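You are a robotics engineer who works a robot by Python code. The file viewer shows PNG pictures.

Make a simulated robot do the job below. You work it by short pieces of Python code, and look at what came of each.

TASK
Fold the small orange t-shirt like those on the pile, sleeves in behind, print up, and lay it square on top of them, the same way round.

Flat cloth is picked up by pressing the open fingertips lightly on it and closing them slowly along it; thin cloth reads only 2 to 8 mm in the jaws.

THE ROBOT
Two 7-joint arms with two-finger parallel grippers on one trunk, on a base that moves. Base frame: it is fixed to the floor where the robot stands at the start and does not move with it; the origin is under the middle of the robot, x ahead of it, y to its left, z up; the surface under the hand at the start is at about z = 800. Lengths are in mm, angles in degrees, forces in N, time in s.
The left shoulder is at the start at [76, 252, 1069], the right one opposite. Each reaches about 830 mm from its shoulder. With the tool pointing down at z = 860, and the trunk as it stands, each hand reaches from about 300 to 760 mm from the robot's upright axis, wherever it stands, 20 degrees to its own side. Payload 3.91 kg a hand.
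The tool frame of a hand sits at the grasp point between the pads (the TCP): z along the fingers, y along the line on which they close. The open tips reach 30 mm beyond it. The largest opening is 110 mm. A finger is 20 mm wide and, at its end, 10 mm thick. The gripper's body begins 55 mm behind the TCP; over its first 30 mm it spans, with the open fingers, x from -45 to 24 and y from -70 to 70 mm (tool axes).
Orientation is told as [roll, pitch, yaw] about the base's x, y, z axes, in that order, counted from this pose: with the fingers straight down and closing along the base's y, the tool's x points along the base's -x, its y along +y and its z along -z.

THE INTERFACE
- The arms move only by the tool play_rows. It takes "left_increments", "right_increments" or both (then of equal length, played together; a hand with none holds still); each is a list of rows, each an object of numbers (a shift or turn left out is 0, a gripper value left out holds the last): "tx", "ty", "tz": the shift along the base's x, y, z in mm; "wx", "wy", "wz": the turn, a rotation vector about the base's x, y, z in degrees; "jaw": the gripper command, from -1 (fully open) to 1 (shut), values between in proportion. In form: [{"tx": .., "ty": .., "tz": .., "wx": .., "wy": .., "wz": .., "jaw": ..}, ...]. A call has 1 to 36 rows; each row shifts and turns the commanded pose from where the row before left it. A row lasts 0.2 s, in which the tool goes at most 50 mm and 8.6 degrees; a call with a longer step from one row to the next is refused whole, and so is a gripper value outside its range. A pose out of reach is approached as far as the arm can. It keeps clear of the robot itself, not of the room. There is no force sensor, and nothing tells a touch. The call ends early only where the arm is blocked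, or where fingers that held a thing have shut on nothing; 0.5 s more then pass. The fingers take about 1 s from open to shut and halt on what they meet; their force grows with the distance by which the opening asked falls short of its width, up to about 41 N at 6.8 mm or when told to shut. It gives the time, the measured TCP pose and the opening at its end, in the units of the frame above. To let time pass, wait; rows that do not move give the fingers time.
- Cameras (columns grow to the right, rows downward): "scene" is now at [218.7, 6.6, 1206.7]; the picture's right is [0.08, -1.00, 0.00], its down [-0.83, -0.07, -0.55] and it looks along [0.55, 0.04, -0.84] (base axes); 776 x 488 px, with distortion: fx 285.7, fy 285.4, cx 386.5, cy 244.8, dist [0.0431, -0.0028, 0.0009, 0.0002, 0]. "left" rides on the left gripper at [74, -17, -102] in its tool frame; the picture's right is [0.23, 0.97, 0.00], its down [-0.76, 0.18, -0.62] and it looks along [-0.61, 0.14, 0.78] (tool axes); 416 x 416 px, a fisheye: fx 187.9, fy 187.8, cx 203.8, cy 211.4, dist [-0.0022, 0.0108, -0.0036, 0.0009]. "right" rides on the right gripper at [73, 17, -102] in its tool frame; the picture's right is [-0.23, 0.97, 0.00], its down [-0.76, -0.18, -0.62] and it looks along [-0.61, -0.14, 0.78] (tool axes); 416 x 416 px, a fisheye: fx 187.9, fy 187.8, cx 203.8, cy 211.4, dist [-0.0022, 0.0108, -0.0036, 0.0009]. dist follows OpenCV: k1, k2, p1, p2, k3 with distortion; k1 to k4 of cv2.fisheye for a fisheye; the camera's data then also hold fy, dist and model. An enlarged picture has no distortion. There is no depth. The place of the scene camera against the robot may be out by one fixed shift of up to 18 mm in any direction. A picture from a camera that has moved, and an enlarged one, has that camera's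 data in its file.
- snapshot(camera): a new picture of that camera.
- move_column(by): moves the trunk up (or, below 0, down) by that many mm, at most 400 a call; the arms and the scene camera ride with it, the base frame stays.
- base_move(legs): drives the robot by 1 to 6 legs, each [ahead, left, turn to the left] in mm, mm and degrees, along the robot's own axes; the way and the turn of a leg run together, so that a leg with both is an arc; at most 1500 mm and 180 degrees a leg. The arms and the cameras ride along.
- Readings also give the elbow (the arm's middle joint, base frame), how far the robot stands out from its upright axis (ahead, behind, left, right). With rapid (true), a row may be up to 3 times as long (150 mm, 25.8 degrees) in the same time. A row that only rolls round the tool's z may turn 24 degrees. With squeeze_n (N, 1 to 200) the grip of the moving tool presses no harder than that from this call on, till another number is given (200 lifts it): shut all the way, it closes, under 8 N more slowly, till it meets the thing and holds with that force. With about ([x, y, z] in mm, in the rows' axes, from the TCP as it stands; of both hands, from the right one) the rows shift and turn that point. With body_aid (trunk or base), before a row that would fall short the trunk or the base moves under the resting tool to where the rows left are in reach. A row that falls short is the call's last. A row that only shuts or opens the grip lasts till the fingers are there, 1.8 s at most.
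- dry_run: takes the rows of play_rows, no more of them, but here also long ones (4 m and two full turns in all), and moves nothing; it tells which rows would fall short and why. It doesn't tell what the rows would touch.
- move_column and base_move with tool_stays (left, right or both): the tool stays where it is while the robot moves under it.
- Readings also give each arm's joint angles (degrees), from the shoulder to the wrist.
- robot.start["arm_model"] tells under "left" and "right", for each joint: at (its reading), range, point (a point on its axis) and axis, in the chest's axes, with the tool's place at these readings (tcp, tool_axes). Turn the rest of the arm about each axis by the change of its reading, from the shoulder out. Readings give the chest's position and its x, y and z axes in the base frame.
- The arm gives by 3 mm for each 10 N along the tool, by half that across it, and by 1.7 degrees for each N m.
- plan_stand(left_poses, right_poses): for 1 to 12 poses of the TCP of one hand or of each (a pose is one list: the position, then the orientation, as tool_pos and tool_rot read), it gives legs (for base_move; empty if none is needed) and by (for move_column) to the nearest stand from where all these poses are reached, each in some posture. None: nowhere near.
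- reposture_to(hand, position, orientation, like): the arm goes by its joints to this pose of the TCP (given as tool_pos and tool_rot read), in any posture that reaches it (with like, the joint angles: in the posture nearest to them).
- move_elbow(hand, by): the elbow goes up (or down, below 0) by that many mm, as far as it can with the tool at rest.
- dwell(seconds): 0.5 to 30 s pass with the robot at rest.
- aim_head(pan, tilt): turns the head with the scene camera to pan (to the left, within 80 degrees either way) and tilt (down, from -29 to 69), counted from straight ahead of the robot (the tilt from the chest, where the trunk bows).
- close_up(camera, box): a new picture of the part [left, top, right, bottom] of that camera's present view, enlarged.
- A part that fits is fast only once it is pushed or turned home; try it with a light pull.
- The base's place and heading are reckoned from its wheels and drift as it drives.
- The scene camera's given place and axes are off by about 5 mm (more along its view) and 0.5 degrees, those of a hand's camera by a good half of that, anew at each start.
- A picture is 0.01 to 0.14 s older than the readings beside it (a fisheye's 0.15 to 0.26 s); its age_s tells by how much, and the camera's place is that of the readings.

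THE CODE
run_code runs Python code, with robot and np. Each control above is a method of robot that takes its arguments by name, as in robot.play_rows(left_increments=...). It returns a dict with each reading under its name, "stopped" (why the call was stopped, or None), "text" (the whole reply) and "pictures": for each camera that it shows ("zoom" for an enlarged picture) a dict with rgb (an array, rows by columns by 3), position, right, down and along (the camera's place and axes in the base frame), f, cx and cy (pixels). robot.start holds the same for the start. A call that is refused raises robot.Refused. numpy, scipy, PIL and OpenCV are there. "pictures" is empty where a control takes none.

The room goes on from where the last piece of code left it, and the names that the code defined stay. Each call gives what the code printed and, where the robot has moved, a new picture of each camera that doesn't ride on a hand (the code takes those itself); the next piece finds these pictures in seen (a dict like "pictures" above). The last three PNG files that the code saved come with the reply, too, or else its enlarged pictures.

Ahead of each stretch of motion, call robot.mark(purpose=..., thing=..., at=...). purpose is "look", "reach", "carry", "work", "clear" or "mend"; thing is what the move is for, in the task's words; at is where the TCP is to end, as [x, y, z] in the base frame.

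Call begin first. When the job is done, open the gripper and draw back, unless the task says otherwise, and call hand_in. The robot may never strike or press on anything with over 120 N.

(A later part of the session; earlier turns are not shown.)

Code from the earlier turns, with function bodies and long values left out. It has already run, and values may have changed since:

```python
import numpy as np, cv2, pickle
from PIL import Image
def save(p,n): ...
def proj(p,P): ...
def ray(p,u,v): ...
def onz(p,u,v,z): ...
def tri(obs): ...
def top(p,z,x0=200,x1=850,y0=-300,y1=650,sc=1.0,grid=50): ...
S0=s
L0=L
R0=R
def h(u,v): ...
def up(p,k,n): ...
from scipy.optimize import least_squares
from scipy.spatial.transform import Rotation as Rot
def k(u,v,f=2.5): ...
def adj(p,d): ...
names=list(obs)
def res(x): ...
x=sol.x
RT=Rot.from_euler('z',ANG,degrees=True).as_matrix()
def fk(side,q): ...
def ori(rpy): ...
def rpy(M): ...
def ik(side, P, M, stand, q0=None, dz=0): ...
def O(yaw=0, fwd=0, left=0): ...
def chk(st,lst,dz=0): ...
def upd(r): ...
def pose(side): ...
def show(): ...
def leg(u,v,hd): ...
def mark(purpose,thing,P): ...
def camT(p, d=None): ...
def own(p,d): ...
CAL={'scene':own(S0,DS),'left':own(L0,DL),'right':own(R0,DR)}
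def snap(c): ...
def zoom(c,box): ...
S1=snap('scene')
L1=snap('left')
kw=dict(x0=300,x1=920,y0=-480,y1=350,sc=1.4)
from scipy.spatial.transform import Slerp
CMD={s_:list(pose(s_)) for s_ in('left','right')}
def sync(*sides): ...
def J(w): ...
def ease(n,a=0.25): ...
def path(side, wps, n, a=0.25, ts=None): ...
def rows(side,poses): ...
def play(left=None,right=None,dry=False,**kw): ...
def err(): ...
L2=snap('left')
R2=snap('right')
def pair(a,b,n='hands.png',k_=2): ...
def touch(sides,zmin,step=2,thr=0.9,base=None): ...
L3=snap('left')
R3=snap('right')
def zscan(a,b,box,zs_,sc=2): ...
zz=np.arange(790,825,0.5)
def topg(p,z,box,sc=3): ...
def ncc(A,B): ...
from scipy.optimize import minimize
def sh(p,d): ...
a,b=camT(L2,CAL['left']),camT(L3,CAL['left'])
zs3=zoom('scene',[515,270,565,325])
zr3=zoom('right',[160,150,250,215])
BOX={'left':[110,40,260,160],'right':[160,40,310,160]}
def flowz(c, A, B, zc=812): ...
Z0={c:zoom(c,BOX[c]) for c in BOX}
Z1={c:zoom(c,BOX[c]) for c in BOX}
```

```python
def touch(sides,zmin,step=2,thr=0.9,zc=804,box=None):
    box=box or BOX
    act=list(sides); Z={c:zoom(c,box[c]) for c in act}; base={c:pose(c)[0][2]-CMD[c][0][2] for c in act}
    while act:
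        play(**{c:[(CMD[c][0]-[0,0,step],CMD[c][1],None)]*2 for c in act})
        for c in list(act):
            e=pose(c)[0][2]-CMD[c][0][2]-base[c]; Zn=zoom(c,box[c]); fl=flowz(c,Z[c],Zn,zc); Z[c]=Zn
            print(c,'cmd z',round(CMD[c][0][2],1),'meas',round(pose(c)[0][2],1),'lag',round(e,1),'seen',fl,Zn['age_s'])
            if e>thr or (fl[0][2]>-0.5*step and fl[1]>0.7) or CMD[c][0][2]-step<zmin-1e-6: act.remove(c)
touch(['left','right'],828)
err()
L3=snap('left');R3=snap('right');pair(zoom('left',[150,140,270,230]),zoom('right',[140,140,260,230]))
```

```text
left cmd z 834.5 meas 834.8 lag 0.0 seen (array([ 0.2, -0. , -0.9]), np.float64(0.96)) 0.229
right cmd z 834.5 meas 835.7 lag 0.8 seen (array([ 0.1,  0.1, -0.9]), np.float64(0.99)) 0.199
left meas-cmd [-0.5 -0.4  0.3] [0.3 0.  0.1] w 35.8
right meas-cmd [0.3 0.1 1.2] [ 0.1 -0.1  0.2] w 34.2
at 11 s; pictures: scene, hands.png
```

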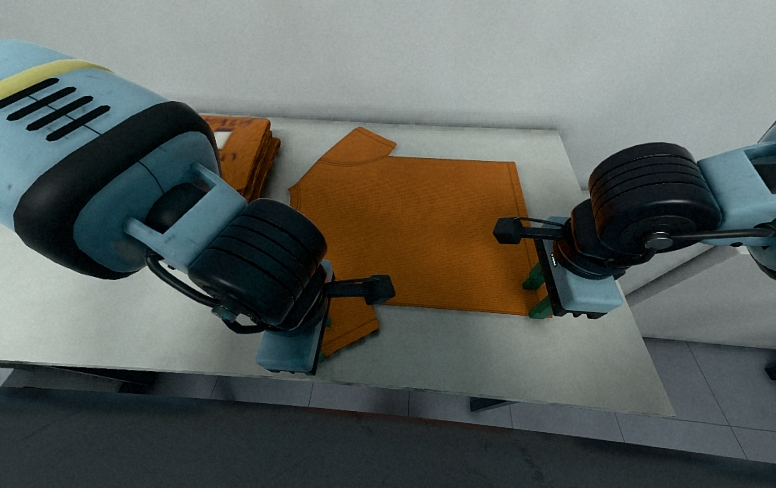

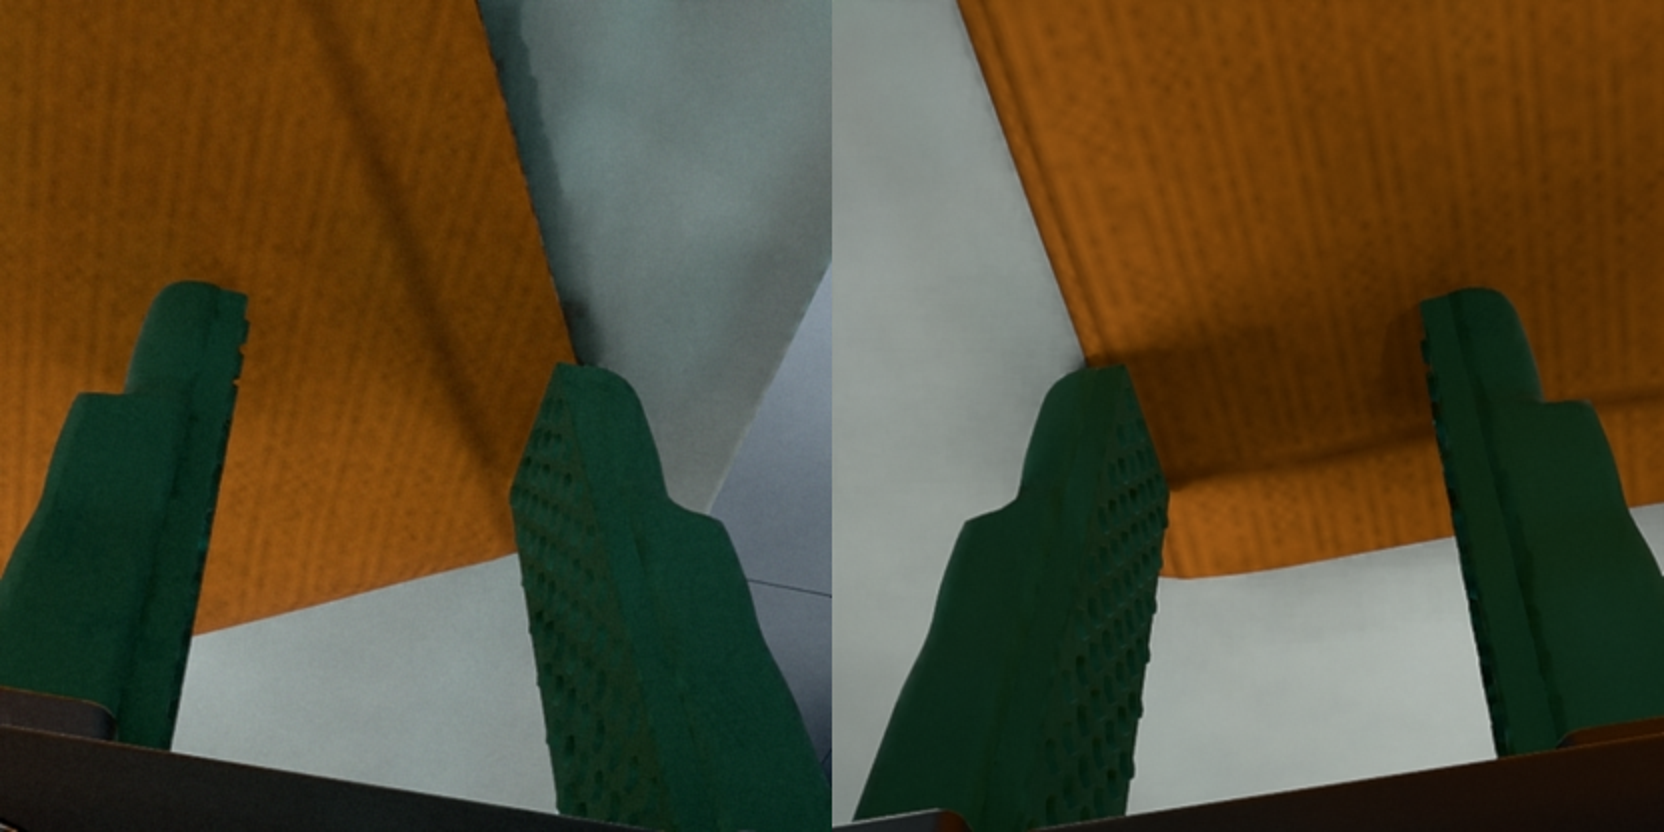

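```python
def touch(sides,zmin,step=2,thr=1.2):
    act=list(sides)
    while act:
        play(**{c:[(CMD[c][0]-[0,0,step],CMD[c][1],None)] for c in act})
        for c in list(act):
            e=pose(c)[0][2]-CMD[c][0][2]
            print(c,'cmd z',round(CMD[c][0][2],1),'meas',round(pose(c)[0][2],1),'lag',round(e,1))
            if e>thr or CMD[c][0][2]-step<zmin-1e-6: act.remove(c)
touch(['left'],826)
err()
def near(): pair(zoom('left',[140,130,280,240]),zoom('right',[130,130,270,240]))
near()
```

```text
left cmd z 832.5 meas 833.3 lag 0.8
left cmd z 830.5 meas 833.0 lag 2.5
left meas-cmd [-0.1 -0.4  2.5] [0.3 0.1 0. ] w 35.8
right meas-cmd [0.2 0.1 1. ] [ 0.  -0.1  0.2] w 34.2
at 12 s; pictures: scene, hands.png
```

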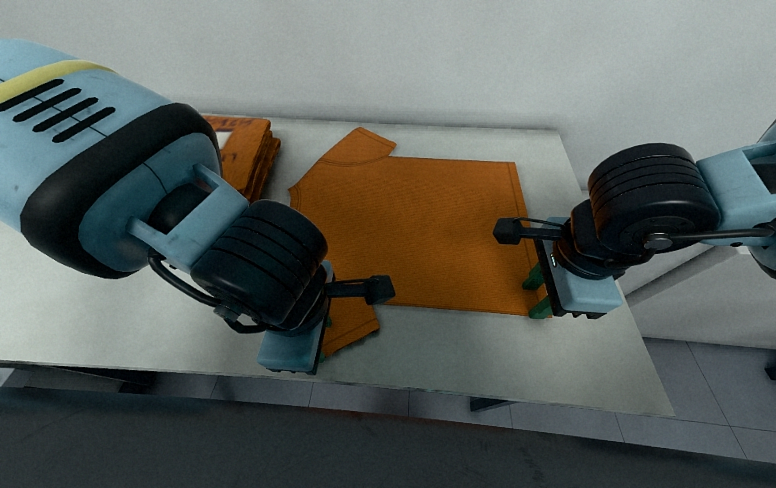

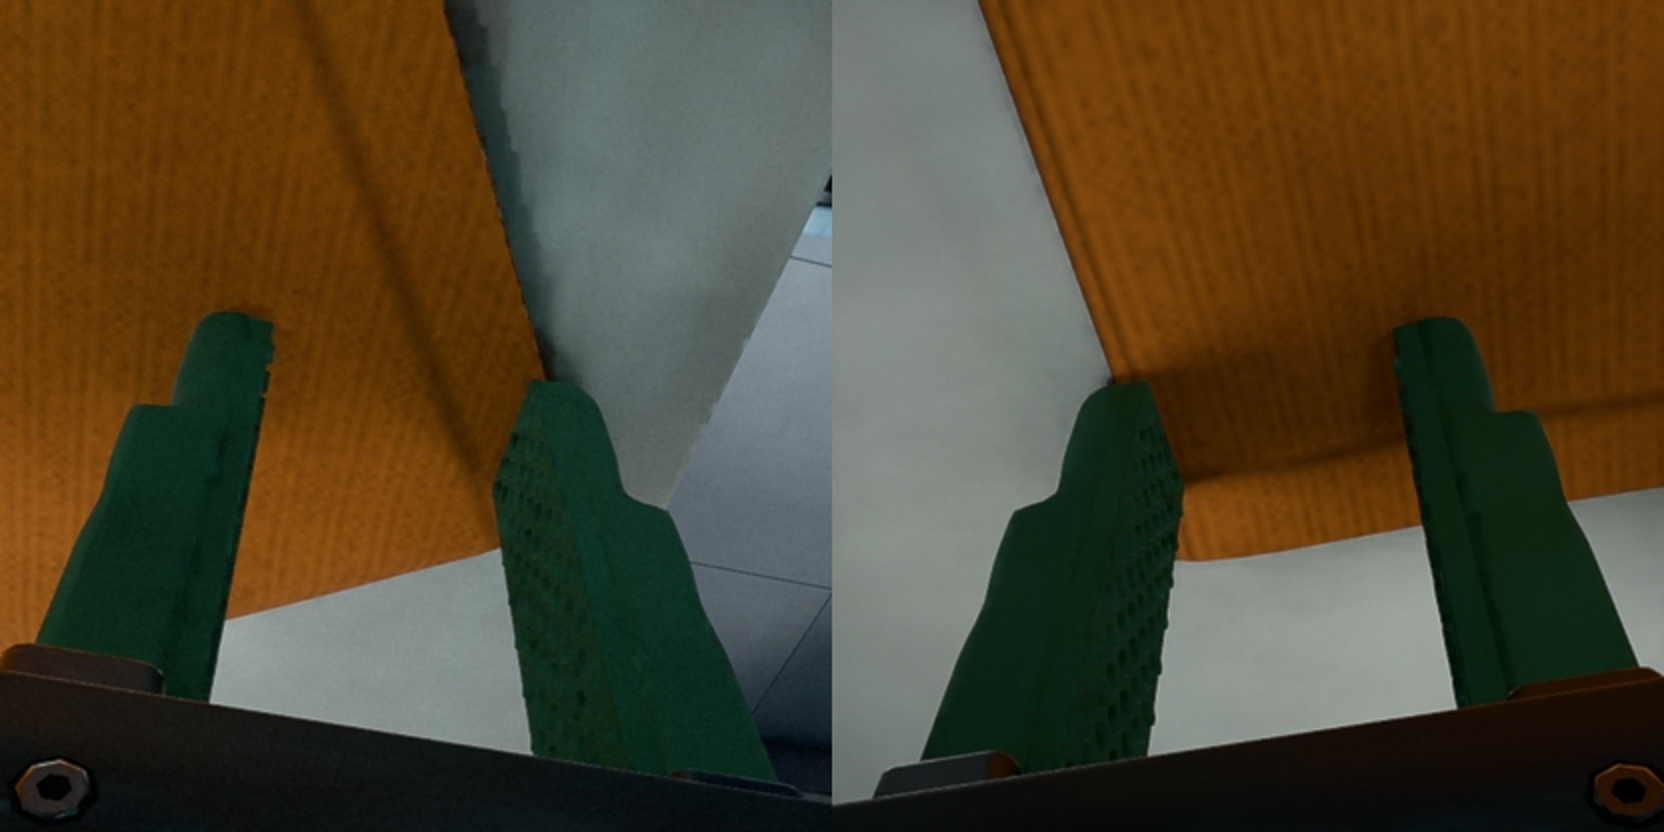

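```python
def pinch(side,w0,dirv,z=None,n=8,frac=1.0,wend=3):
    P0,M=CMD[side]; out=[]
    for i in range(1,n+1):
        w=w0*(1-i/n); P=P0+np.array(dirv,float)*frac*(w0-max(w,wend))/2
        if z is not None: P[2]=z
        out.append((P,M,w))
    return out+[(out[-1][0],M,0)]*2
mark('work','pinch near sleeve and hem corner of the t-shirt',(403,-33,832))
play(pinch('left',36,(1,0,0),831.5),pinch('right',34,(1,0,0),834)); err(); near()
```

```text
left meas-cmd [-0.3  0.   1.7] [-0.   0.1  0.1] w 3.2
right meas-cmd [-0.4  0.2  1.7] [ 0.1 -0.1 -0. ] w 4.8
at 19 s; pictures: scene, hands.png
```

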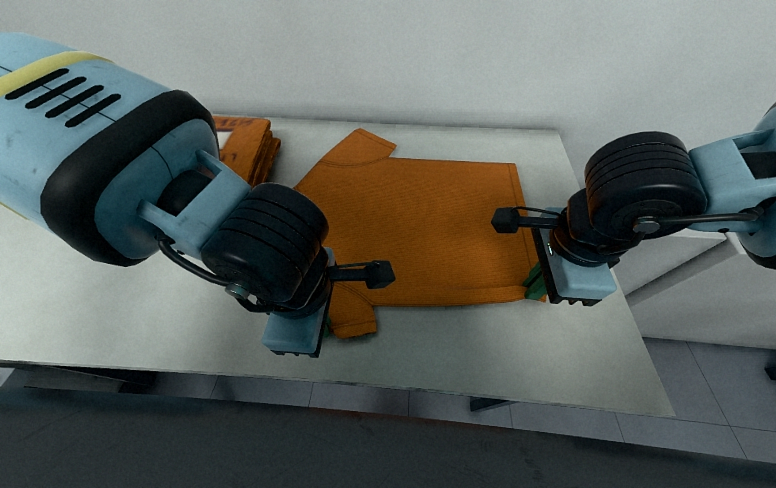

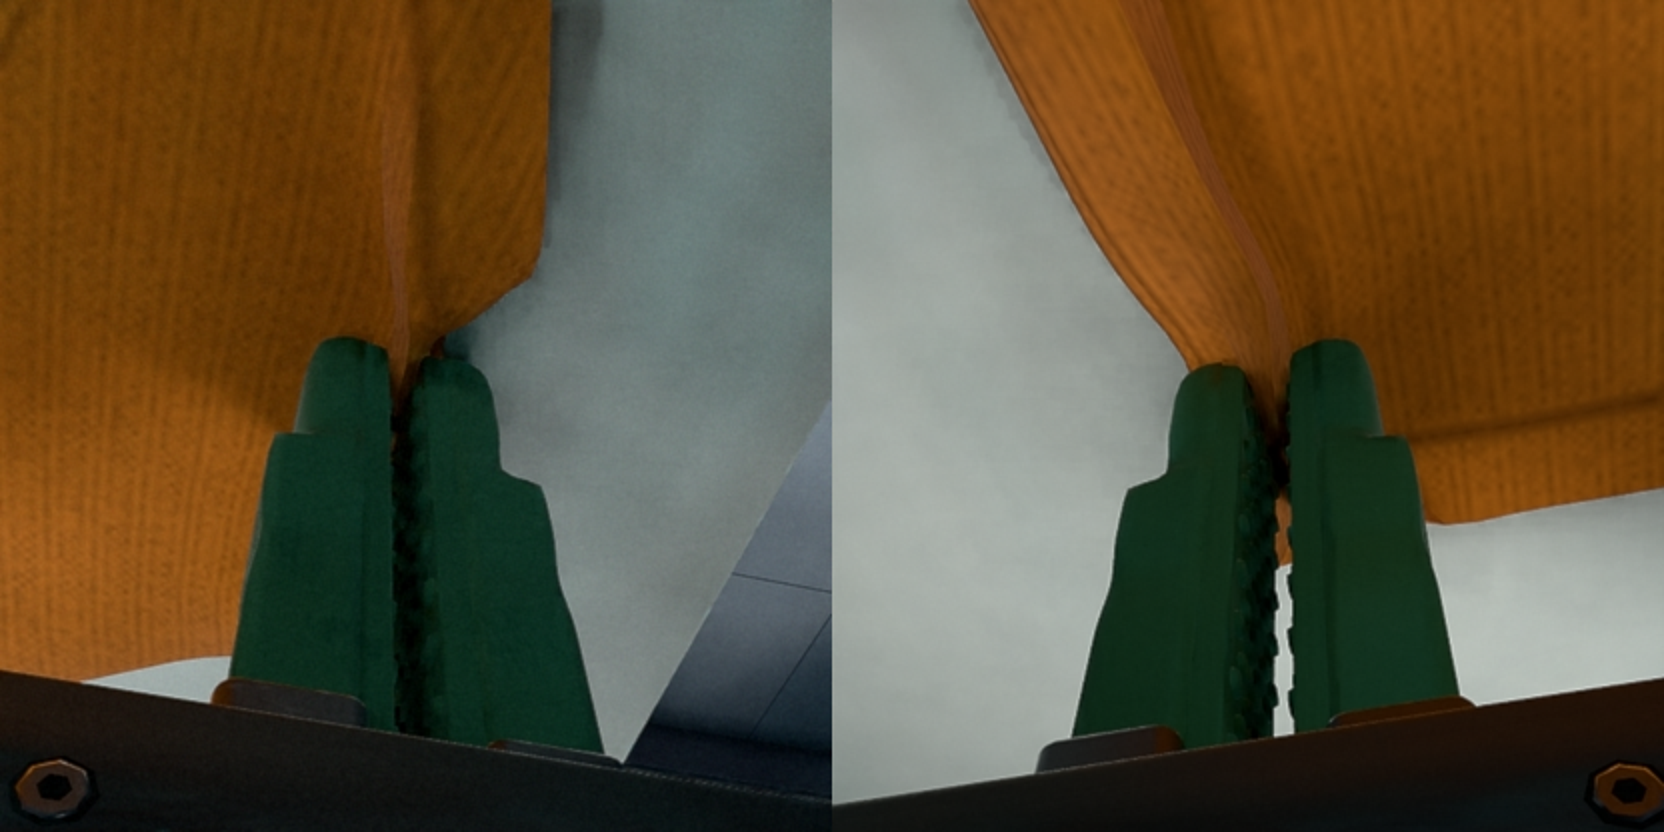

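```python
def res2(x): return np.r_[res(x),(x[18]-802.5)/1.0]
sol=least_squares(res2,x); x2=sol.x; print(sol.cost,x2[:18].reshape(3,6),x2[18])
PT=dict(zip(names,x2[19:].reshape(-1,3)))
for n in names: print(n,RT.T@PT[n])
CAL={'scene':own(S0,x2[0:6]),'left':own(L0,x2[6:12]),'right':own(R0,x2[12:18])}
Image.fromarray(top(camT(S1,CAL['scene']),806,**kw)).save('t1.png')
L4=snap('left');R4=snap('right')
Image.fromarray(np.hstack([top(camT(L4,CAL['left']),806,x0=320,x1=560,y0=-150,y1=100,sc=3,grid=20),top(camT(R4,CAL['right']),806,x0=360,x1=600,y0=-470,y1=-220,sc=3,grid=20)])).save('t2.png')
show()
```

```text
13.50589161593908 [[-10.9   7.3   7.4   0.2   0.3   0. ]
 [  1.3   0.8   0.3   0.3  -0.4  -0.4]
 [ -0.5  -1.4  -2.9  -0.4   0.1   0.5]] 802.717668854992
hemN [ 446.7 -355.7  805.9]
slNb [ 408.7 -110.   807.6]
pitN [444.7 -96.1 806. ]
slNt [353.6 -18.3 807.8]
shN [468.1  50.2 806.2]
colN [558.6  94.1 806.8]
colF [666.2  93.7 807. ]
pitF [780.7 -95.9 806.2]
slFb [ 819.9 -109.5  807.6]
slFt [874.6 -17.8 806.1]
hemF [ 777.1 -355.4  806.7]
tabC [ 338.3 -468.8  802.8]
P_colR [584.8 172.7 855.5]
P_colL [580.6 270.3 857.5]
P_shR [612.  134.3 863.1]
P_shL [604.6 310.3 864.5]
P_fR [792.3 147.8 865.6]
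P_fL [785.5 315.3 869. ]
P_w1 [703.3 243.3 860.5]
left [403.2 -33.  833.2] z [-0.0, -0.0, -1.0] rpyT [ 0.1  0.  90.1] w 3.2 [140.5, 28.9, -118.4, 137.1, -92.4, 65.1, 14.8]
right [ 489.1 -334.8  835.7] z [0.0, 0.0, -1.0] rpyT [  0.1   0.1 -90. ] w 4.8 [137.9, 44.7, -117.1, 125.9, -89.8, 70.7, -11.6]
base T [  76.6 -143.8] 0.0 t 18.9 stopped None chest [181.0, -82.2, 1080.1]
at 19 s; pictures: t1.png, t2.png
```

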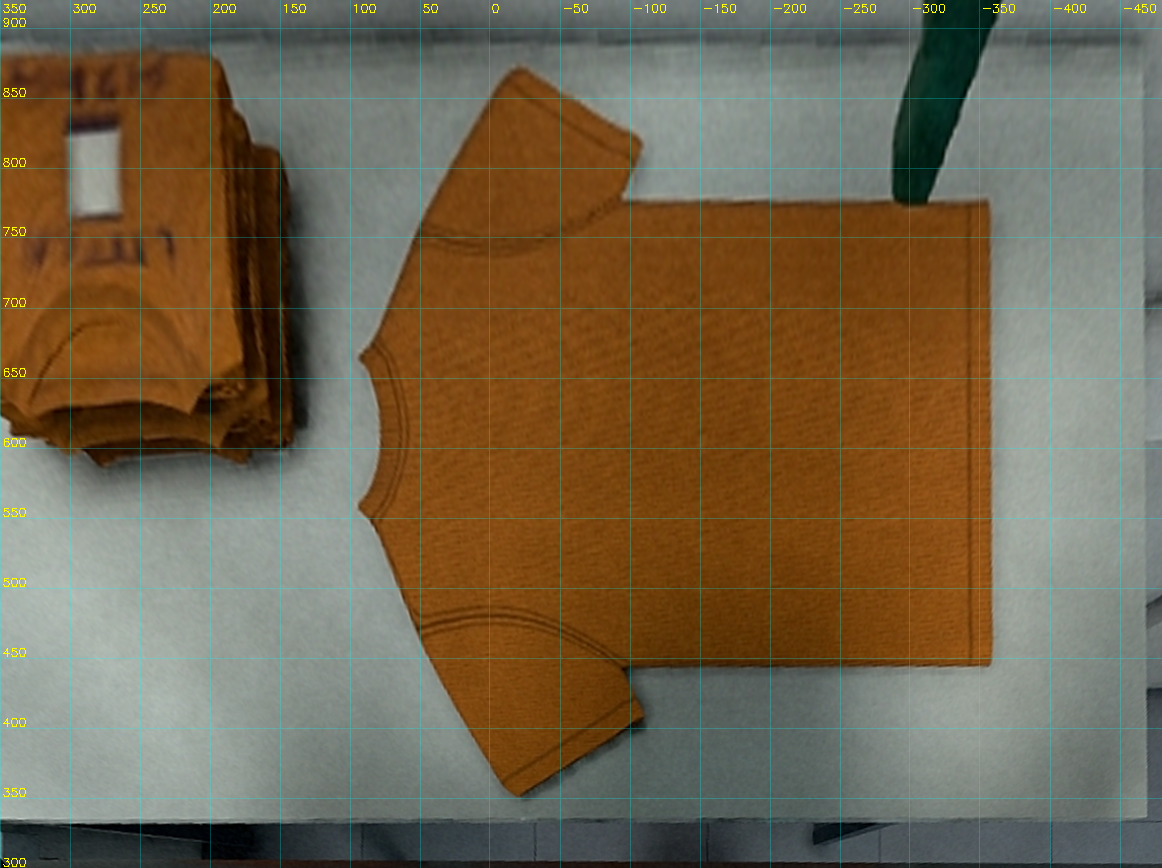

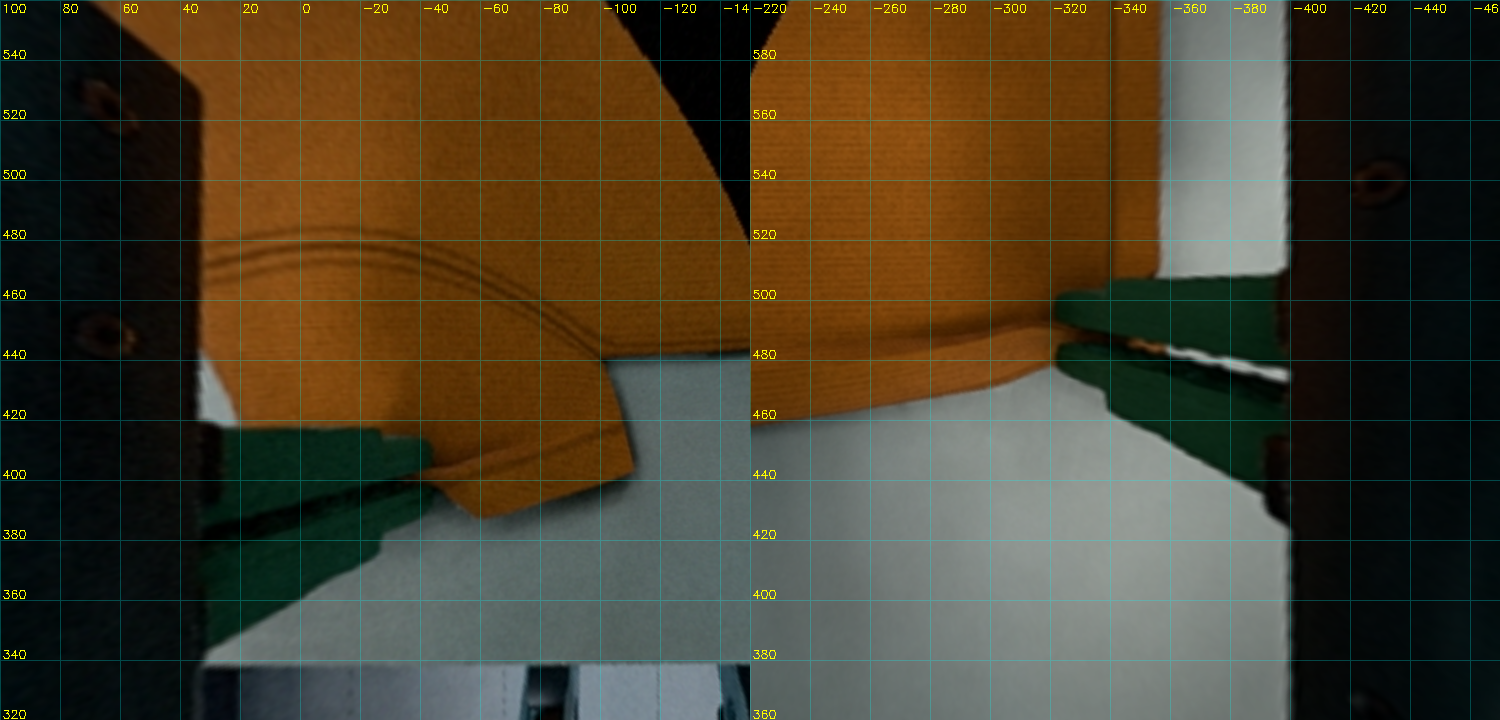

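```python
def tip(side): return CMD[side][0]+30*CMD[side][1][:,2]
def arc(side,end,H,Mend,n,a=0.25,w=None,t0=0,t1=1,start=None,M0=None,lift=0.0):
    T0=tip(side) if start is None else start; M0=CMD[side][1] if M0 is None else M0; end=np.array(end,float)
    sl=Slerp([0,1],Rot.from_matrix(np.array([M0,Mend]))); out=[]
    for s_ in t0+(t1-t0)*np.clip(ease(n,a),0,1):
        c=(1-np.cos(np.pi*s_))/2; c=0.75*c+0.25*s_
        T=T0+(end-T0)*c; T[2]+=H*np.sin(np.pi*s_)
        M=sl(min(s_,1)).as_matrix(); out.append((T-30*M[:,2],M,w))
    return out
pl=arc('left',(630,-33,820),85,O(90,-30),22); pr=arc('right',(557,-335,819),26,O(-90,-40),22)
d=[np.linalg.norm(a[0]+30*a[1][:,2]-b[0]-30*b[1][:,2]) for a,b in zip(pl,pr)]; print(np.array(d))
print(np.array([np.hypot(*(a[0]+30*a[1][:,2]-[522,0,805])[[0,2]]) for a in pl]))
print(np.array([np.hypot(*(a[0]+30*a[1][:,2]-[529,0,807])[[0,2]]) for a in pr]))
r=play(pl,pr,dry=True)
```

```text
[313.9 313.6 313.2 312.6 311.7 310.8 309.9 309.1 308.5 308.  307.6 307.5
 307.6 307.8 308.2 308.6 309.2 309.7 310.1 310.4 310.6 310.7]
[117.9 116.5 114.2 111.  106.8 102.3  98.1  94.7  92.3  91.   90.9  91.8
  93.6  96.   98.7 101.5 104.1 106.1 107.5 108.4 108.8 109. ]
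[39.4 38.9 38.1 36.9 35.5 34.  32.8 31.8 31.2 31.  31.  31.3 31.7 32.
 32.2 32.3 32.1 31.7 31.3 30.9 30.6 30.5]
left_increments 22 max step 19.7 1.7
right_increments 22 max step 6.9 2.3
every row is in reach
at 19 s; pictures: scene
```

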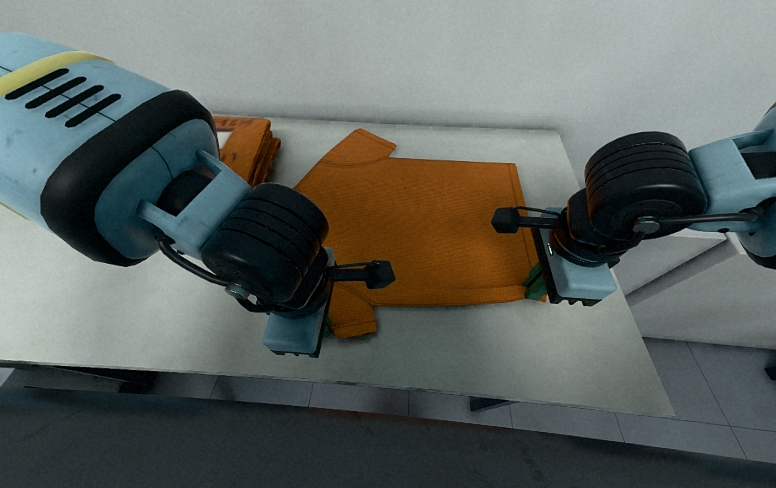

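```python
pl=arc('left',(630,-33,821),92,O(90,-30),20); pr=arc('right',(557,-335,820),27,O(-90,-40),20)
mark('work','fold near side and sleeve of the t-shirt in',pl[-1][0])
play(pl,pr); err(); show()
def look(box=[250,110,590,380]):
    global Lx,Rx,Sx,Zx
    Lx=snap('left');Rx=snap('right');Sx=snap('scene'); pair(Lx,Rx); Zx=zoom('scene',box); up(Zx,1.6,'z.png')
    Image.fromarray(top(camT(Zx,CAL['scene']),810,x0=400,x1=900,y0=-400,y1=150,sc=2)).save('t1.png')
look()
```

```text
left meas-cmd [ 0.4 -0.3  0.6] [ 0.1 -0.2 -0.2] w 2.9
right meas-cmd [-0.5  0.3  0.3] [ 0.1 -0.1 -0.1] w 4.5
left [645.4 -33.3 847.6] z [-0.5, 0.0, -0.87] rpyT [29.8 -0.1 89.8] w 2.9 [124.5, 9.1, -110.3, 49.9, -56.6, 100.5, -52.1]
right [ 575.8 -334.7  843.3] z [-0.64, 0.0, -0.77] rpyT [-39.9   0.1 -90.1] w 4.5 [125.8, 25.5, -112.3, 71.6, -52.7, 101.6, -48.0]
base T [  76.6 -143.8] 0.0 t 23.4 stopped None chest [181.6, -82.0, 1079.9]
at 23 s; pictures: scene, hands.png, z.png, t1.png
```

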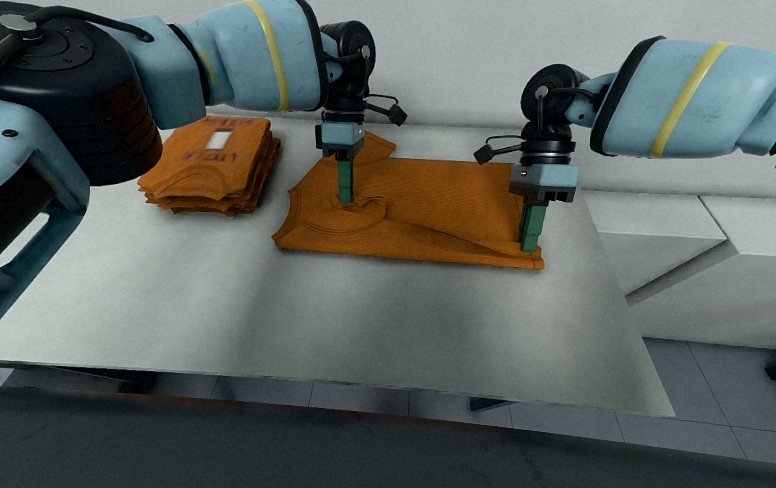

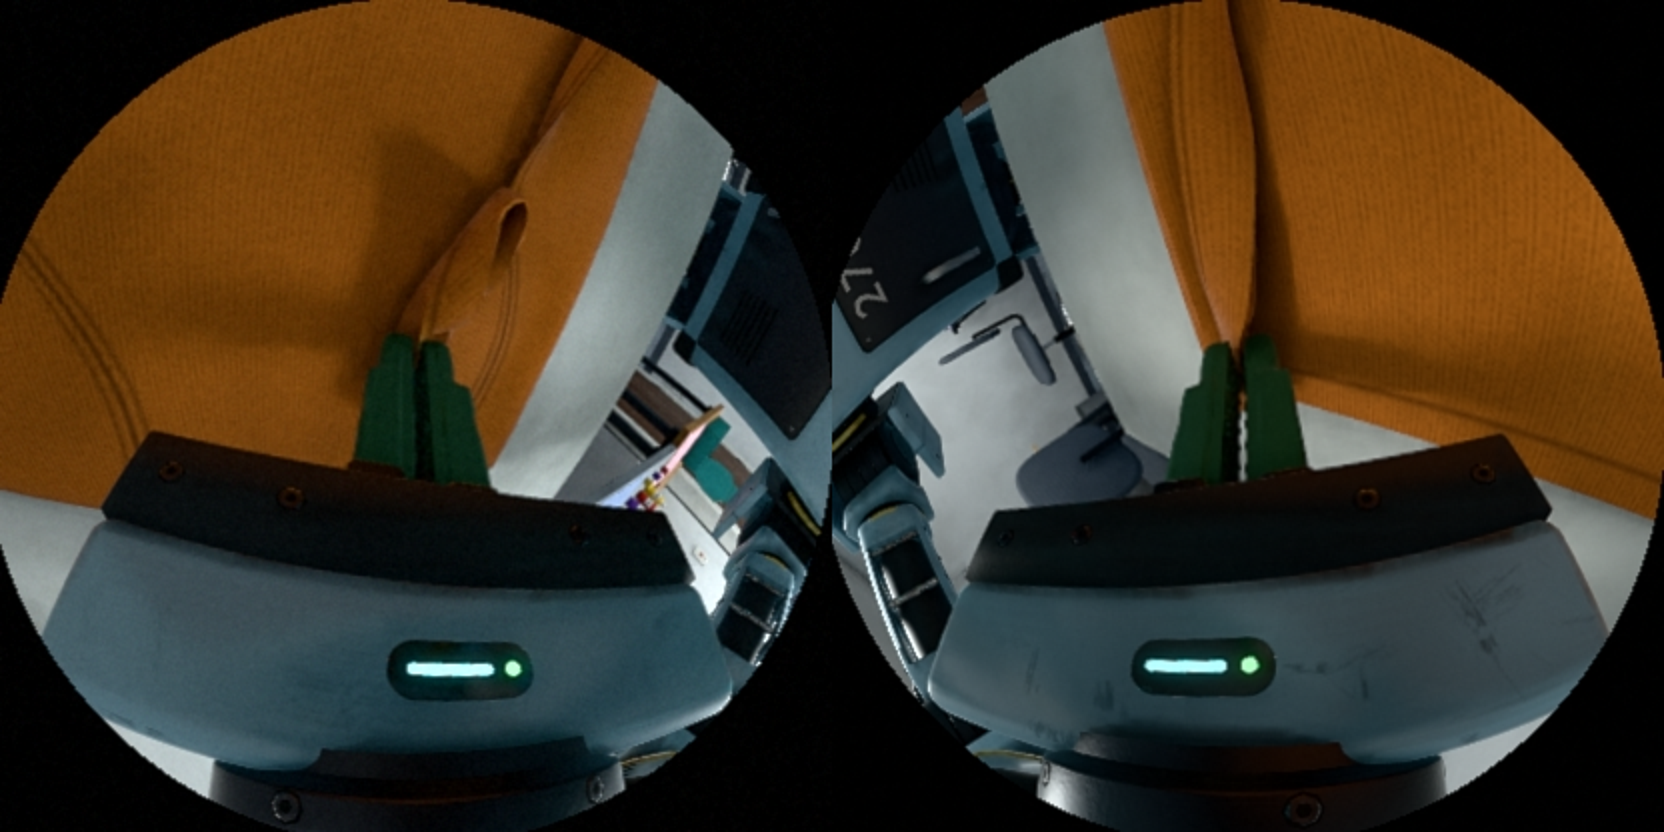

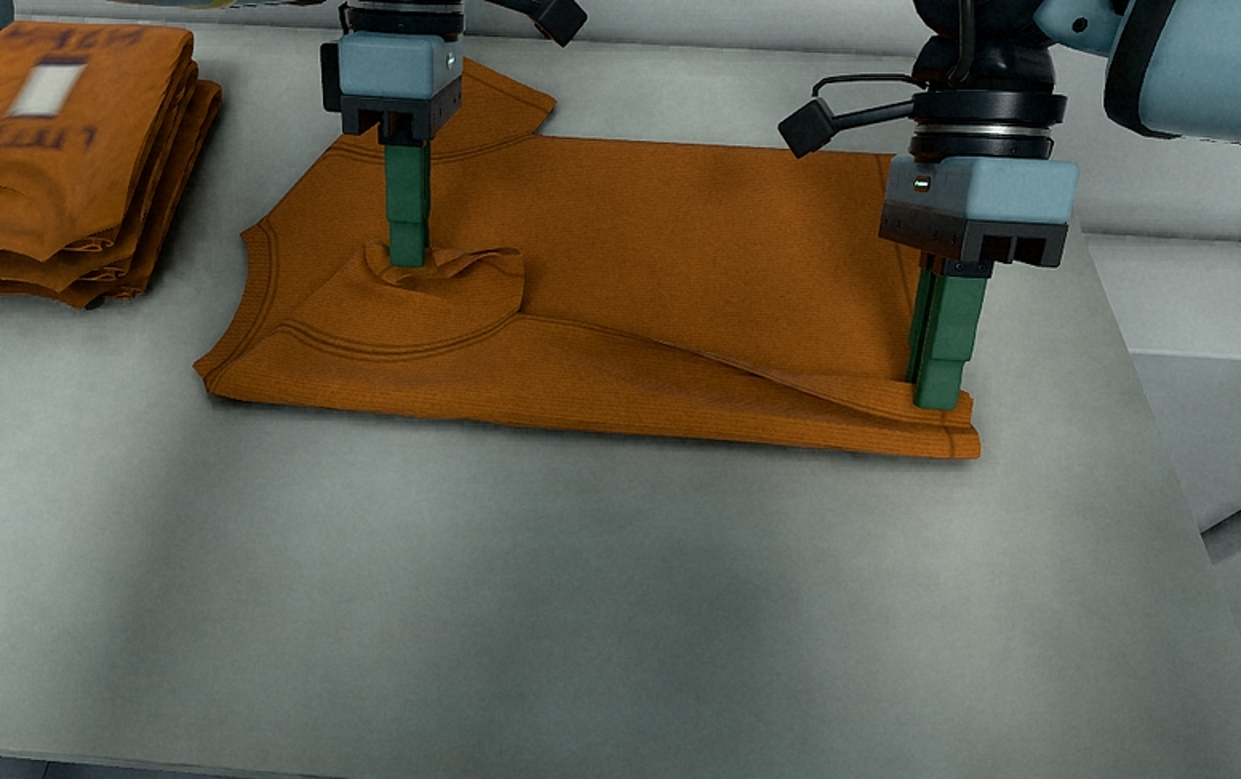

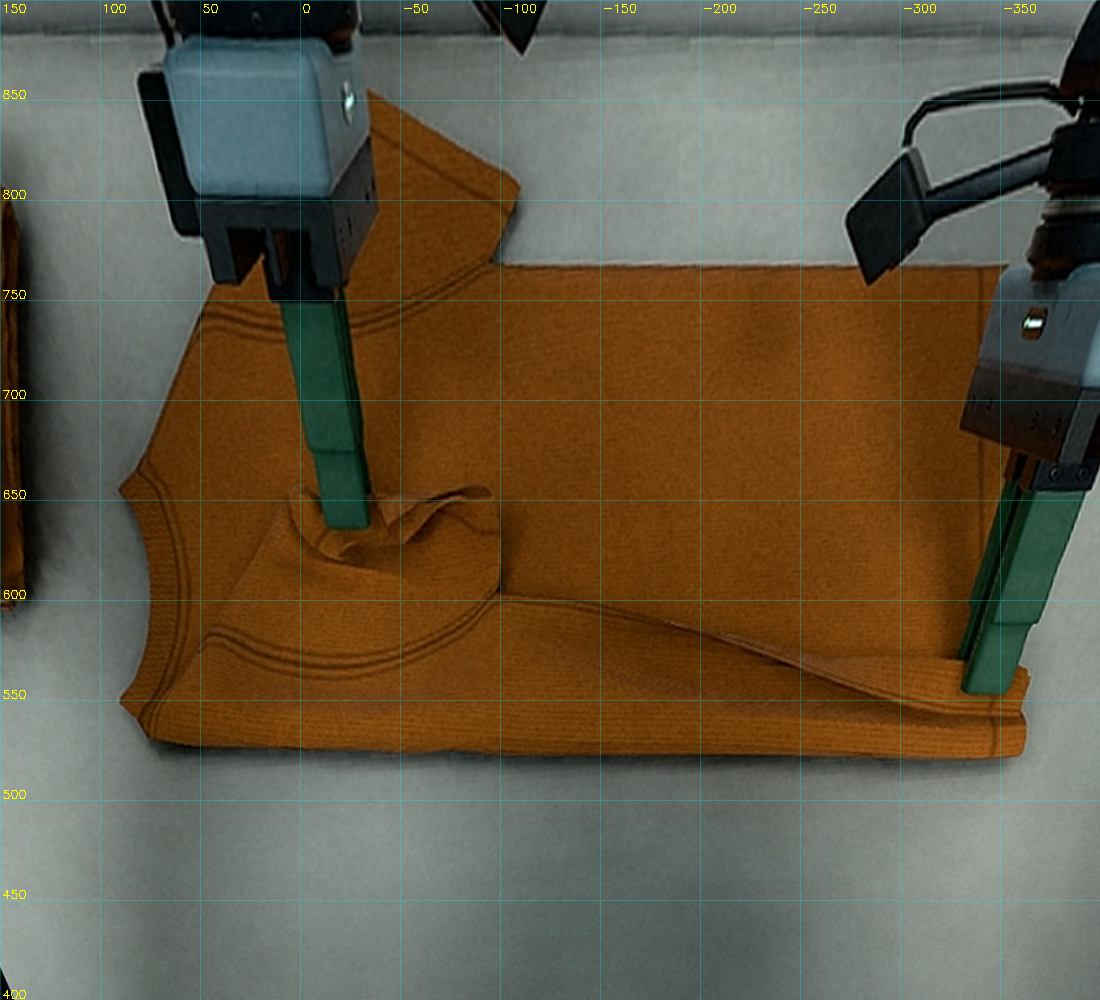

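```python
def tp(T,M,w=None): return (np.array(T,float)-30*M[:,2],M,w)
pl=path('left',[tp((640,-33,822),O(90,-22),26)],4,a=0); pr=path('right',[tp((566,-335,822),O(-90,-28),26)],4,a=0)
mark('clear','near side of the t-shirt',pl[-1][0])
play(pl+[pl[-1]],pr+[pr[-1]]); err(); look()
```

```text
left meas-cmd [-0.2 -0.   0.4] [ 0.1 -0.  -0.2] w 25.9
right meas-cmd [0.3 0.6 0. ] [-0.1  0.  -0. ] w 25.6
at 25 s; pictures: scene, hands.png, z.png, t1.png
```

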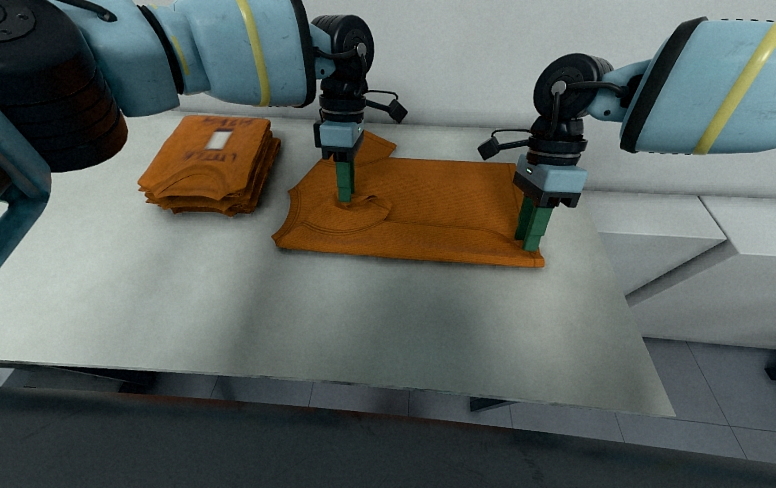

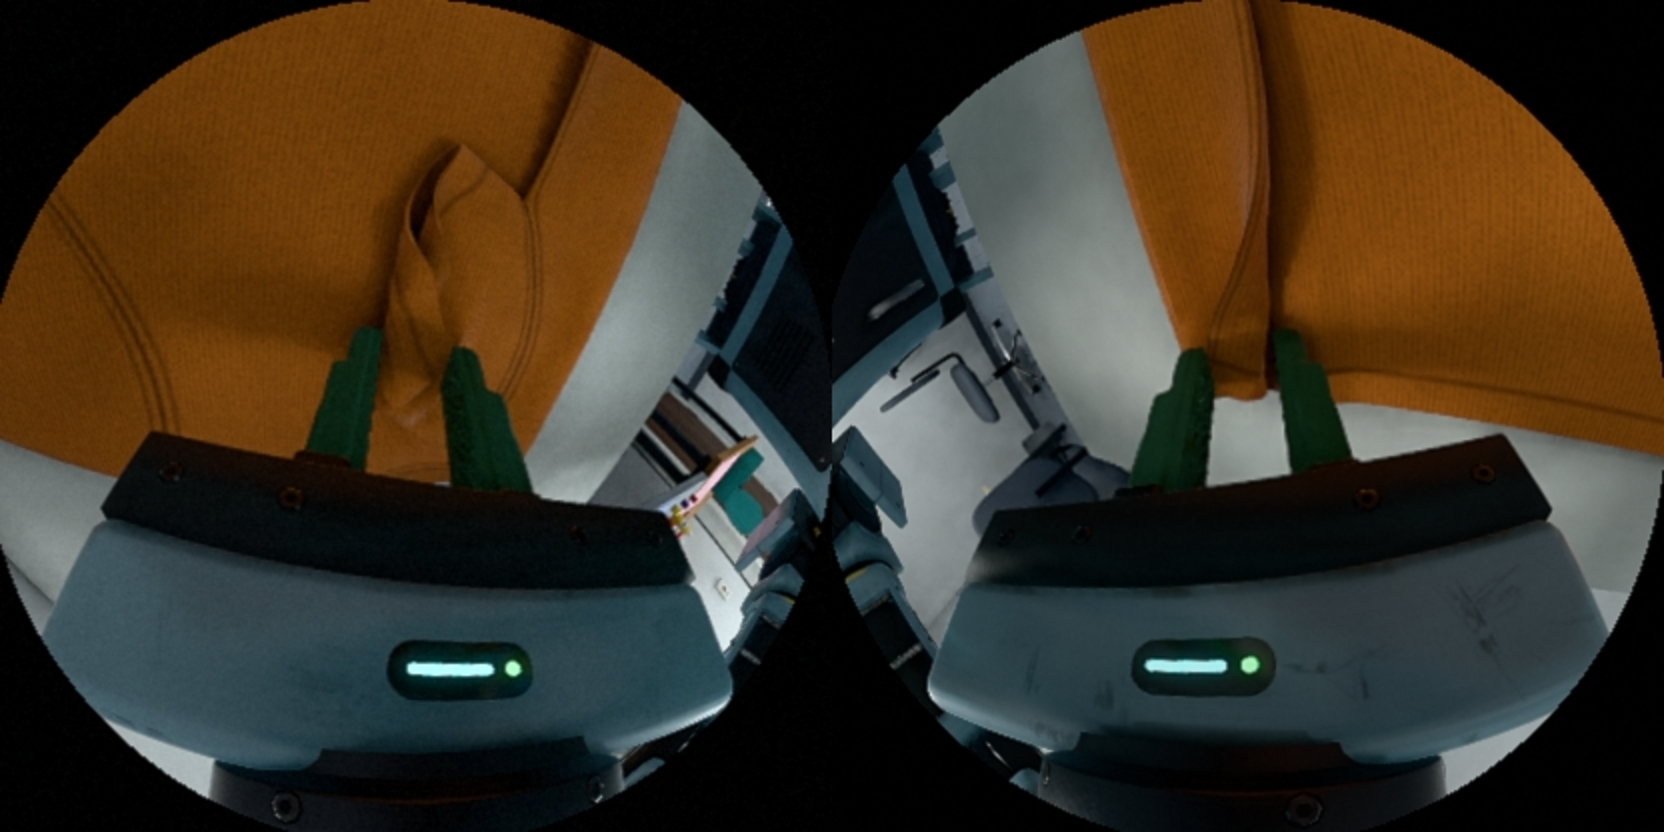

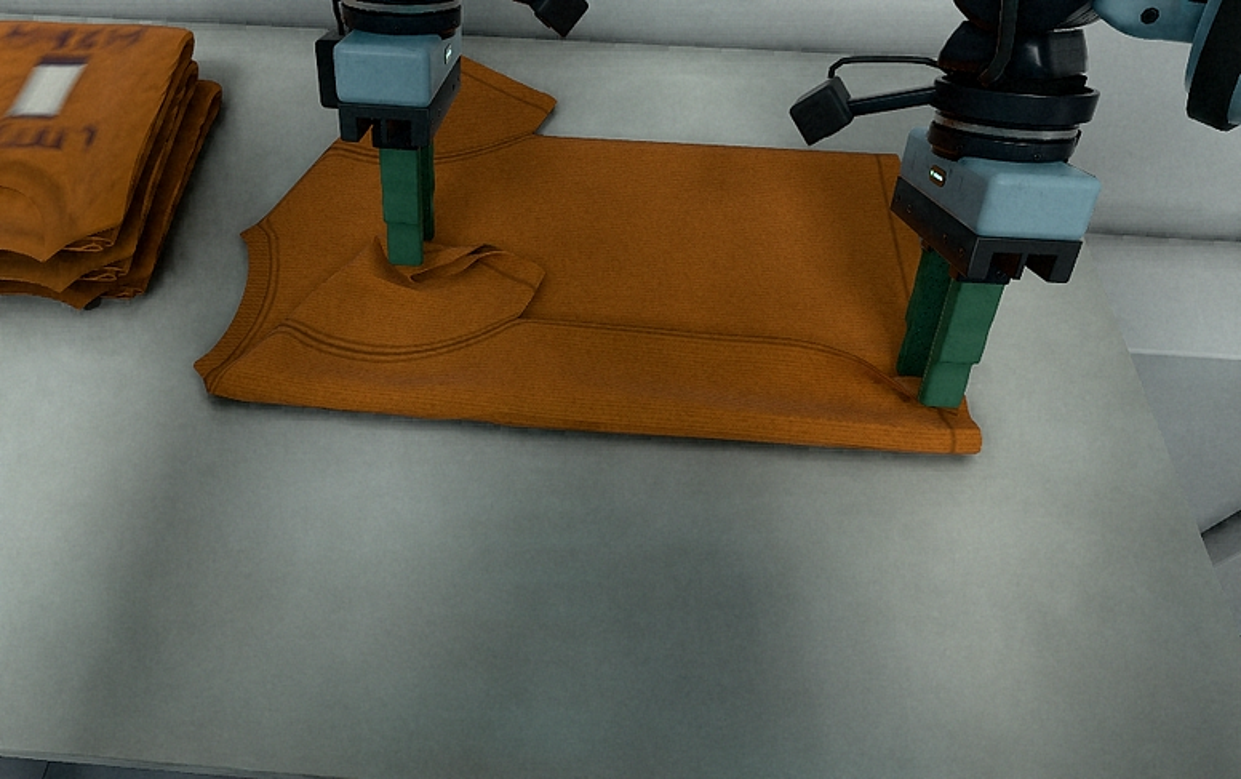

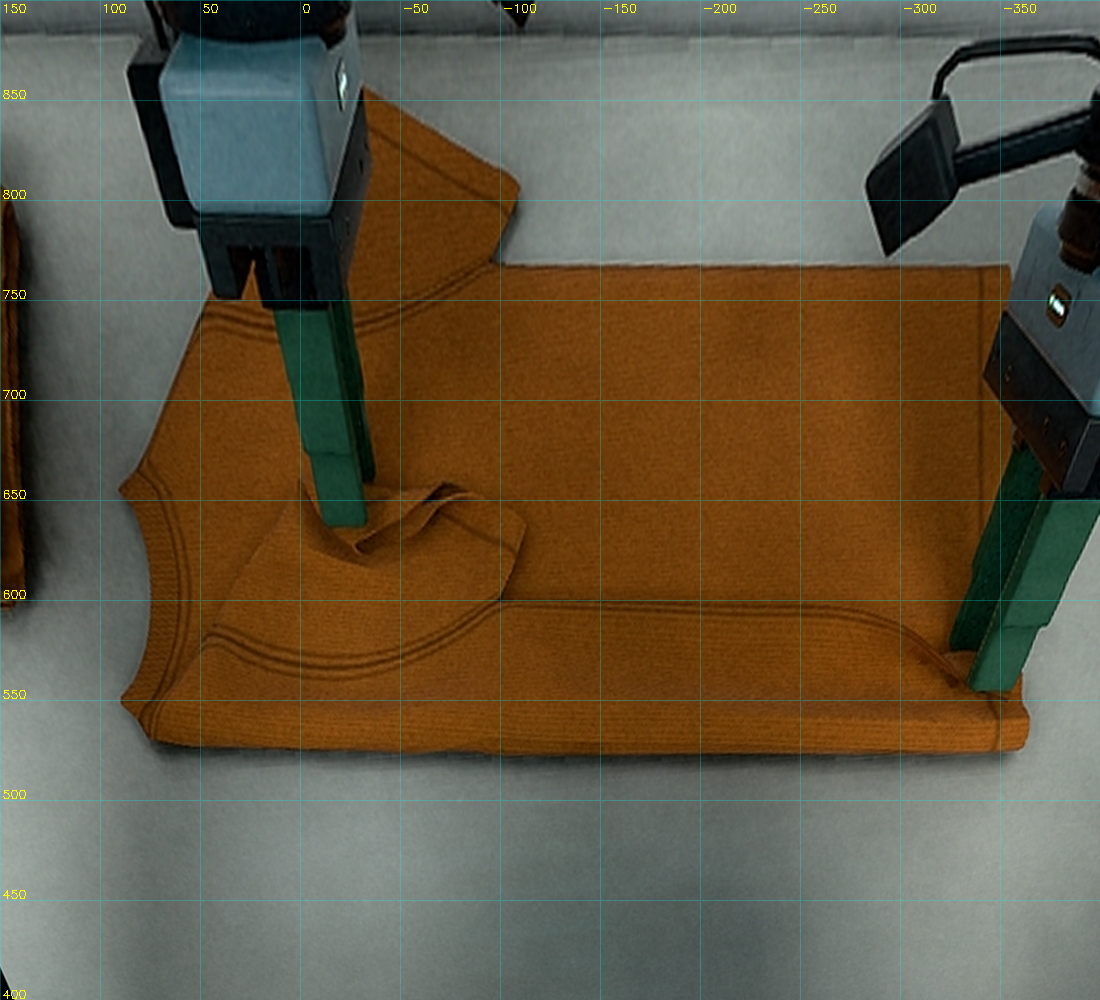

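```python
pl=path('left',[tp((660,-33,817),O(90,-8)),tp((700,-33,817),O(90,0)),tp((730,-33,850),O(90,0))],10,a=0.2)
pr=path('right',[tp((590,-335,820),O(-90,-12)),tp((628,-335,820),O(-90,0)),tp((690,-335,850),O(-90,0))],10,a=0.2)
mark('clear','near side of the t-shirt',pl[-1][0])
play(pl,pr); err(); look()
```

```text
Traceback (most recent call last):
  File "code23", line 5, in <module>
    play(pl,pr); err(); look()
    ~~~~^^^^^^^
  File "code10", line 34, in play
    r=upd(robot.play_rows(**a,**kw))
          ~~~~~~~~~~~~~~~^^^^^^^^^^
Refused: row 2 steps farther than a row can; nothing moved
at 25 s; pictures: scene
```

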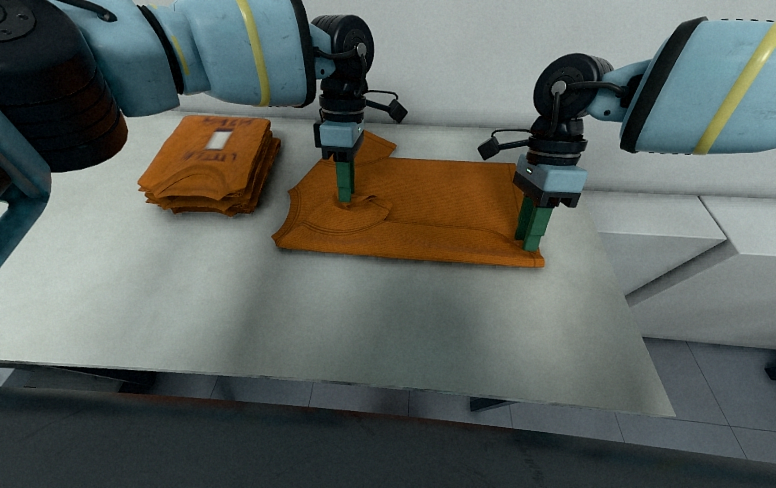

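```python
pl=path('left',[tp((660,-33,817),O(90,-8)),tp((700,-33,817),O(90,0)),tp((730,-33,850),O(90,0))],11,a=0.2,ts=[.33,.7,1])
pr=path('right',[tp((590,-335,820),O(-90,-12)),tp((628,-335,820),O(-90,0)),tp((690,-335,850),O(-90,0))],11,a=0.2,ts=[.33,.65,1])
mark('clear','near side of the t-shirt',pl[-1][0])
play(pl,pr); err(); look()
```

```text
left meas-cmd [ 0.1 -0.1  0.2] [ 0.2 -0.  -0.1] w 25.9
right meas-cmd [0.  0.8 0.4] [0.4 0.1 0.2] w 25.6
at 27 s; pictures: scene, hands.png, z.png, t1.png
```

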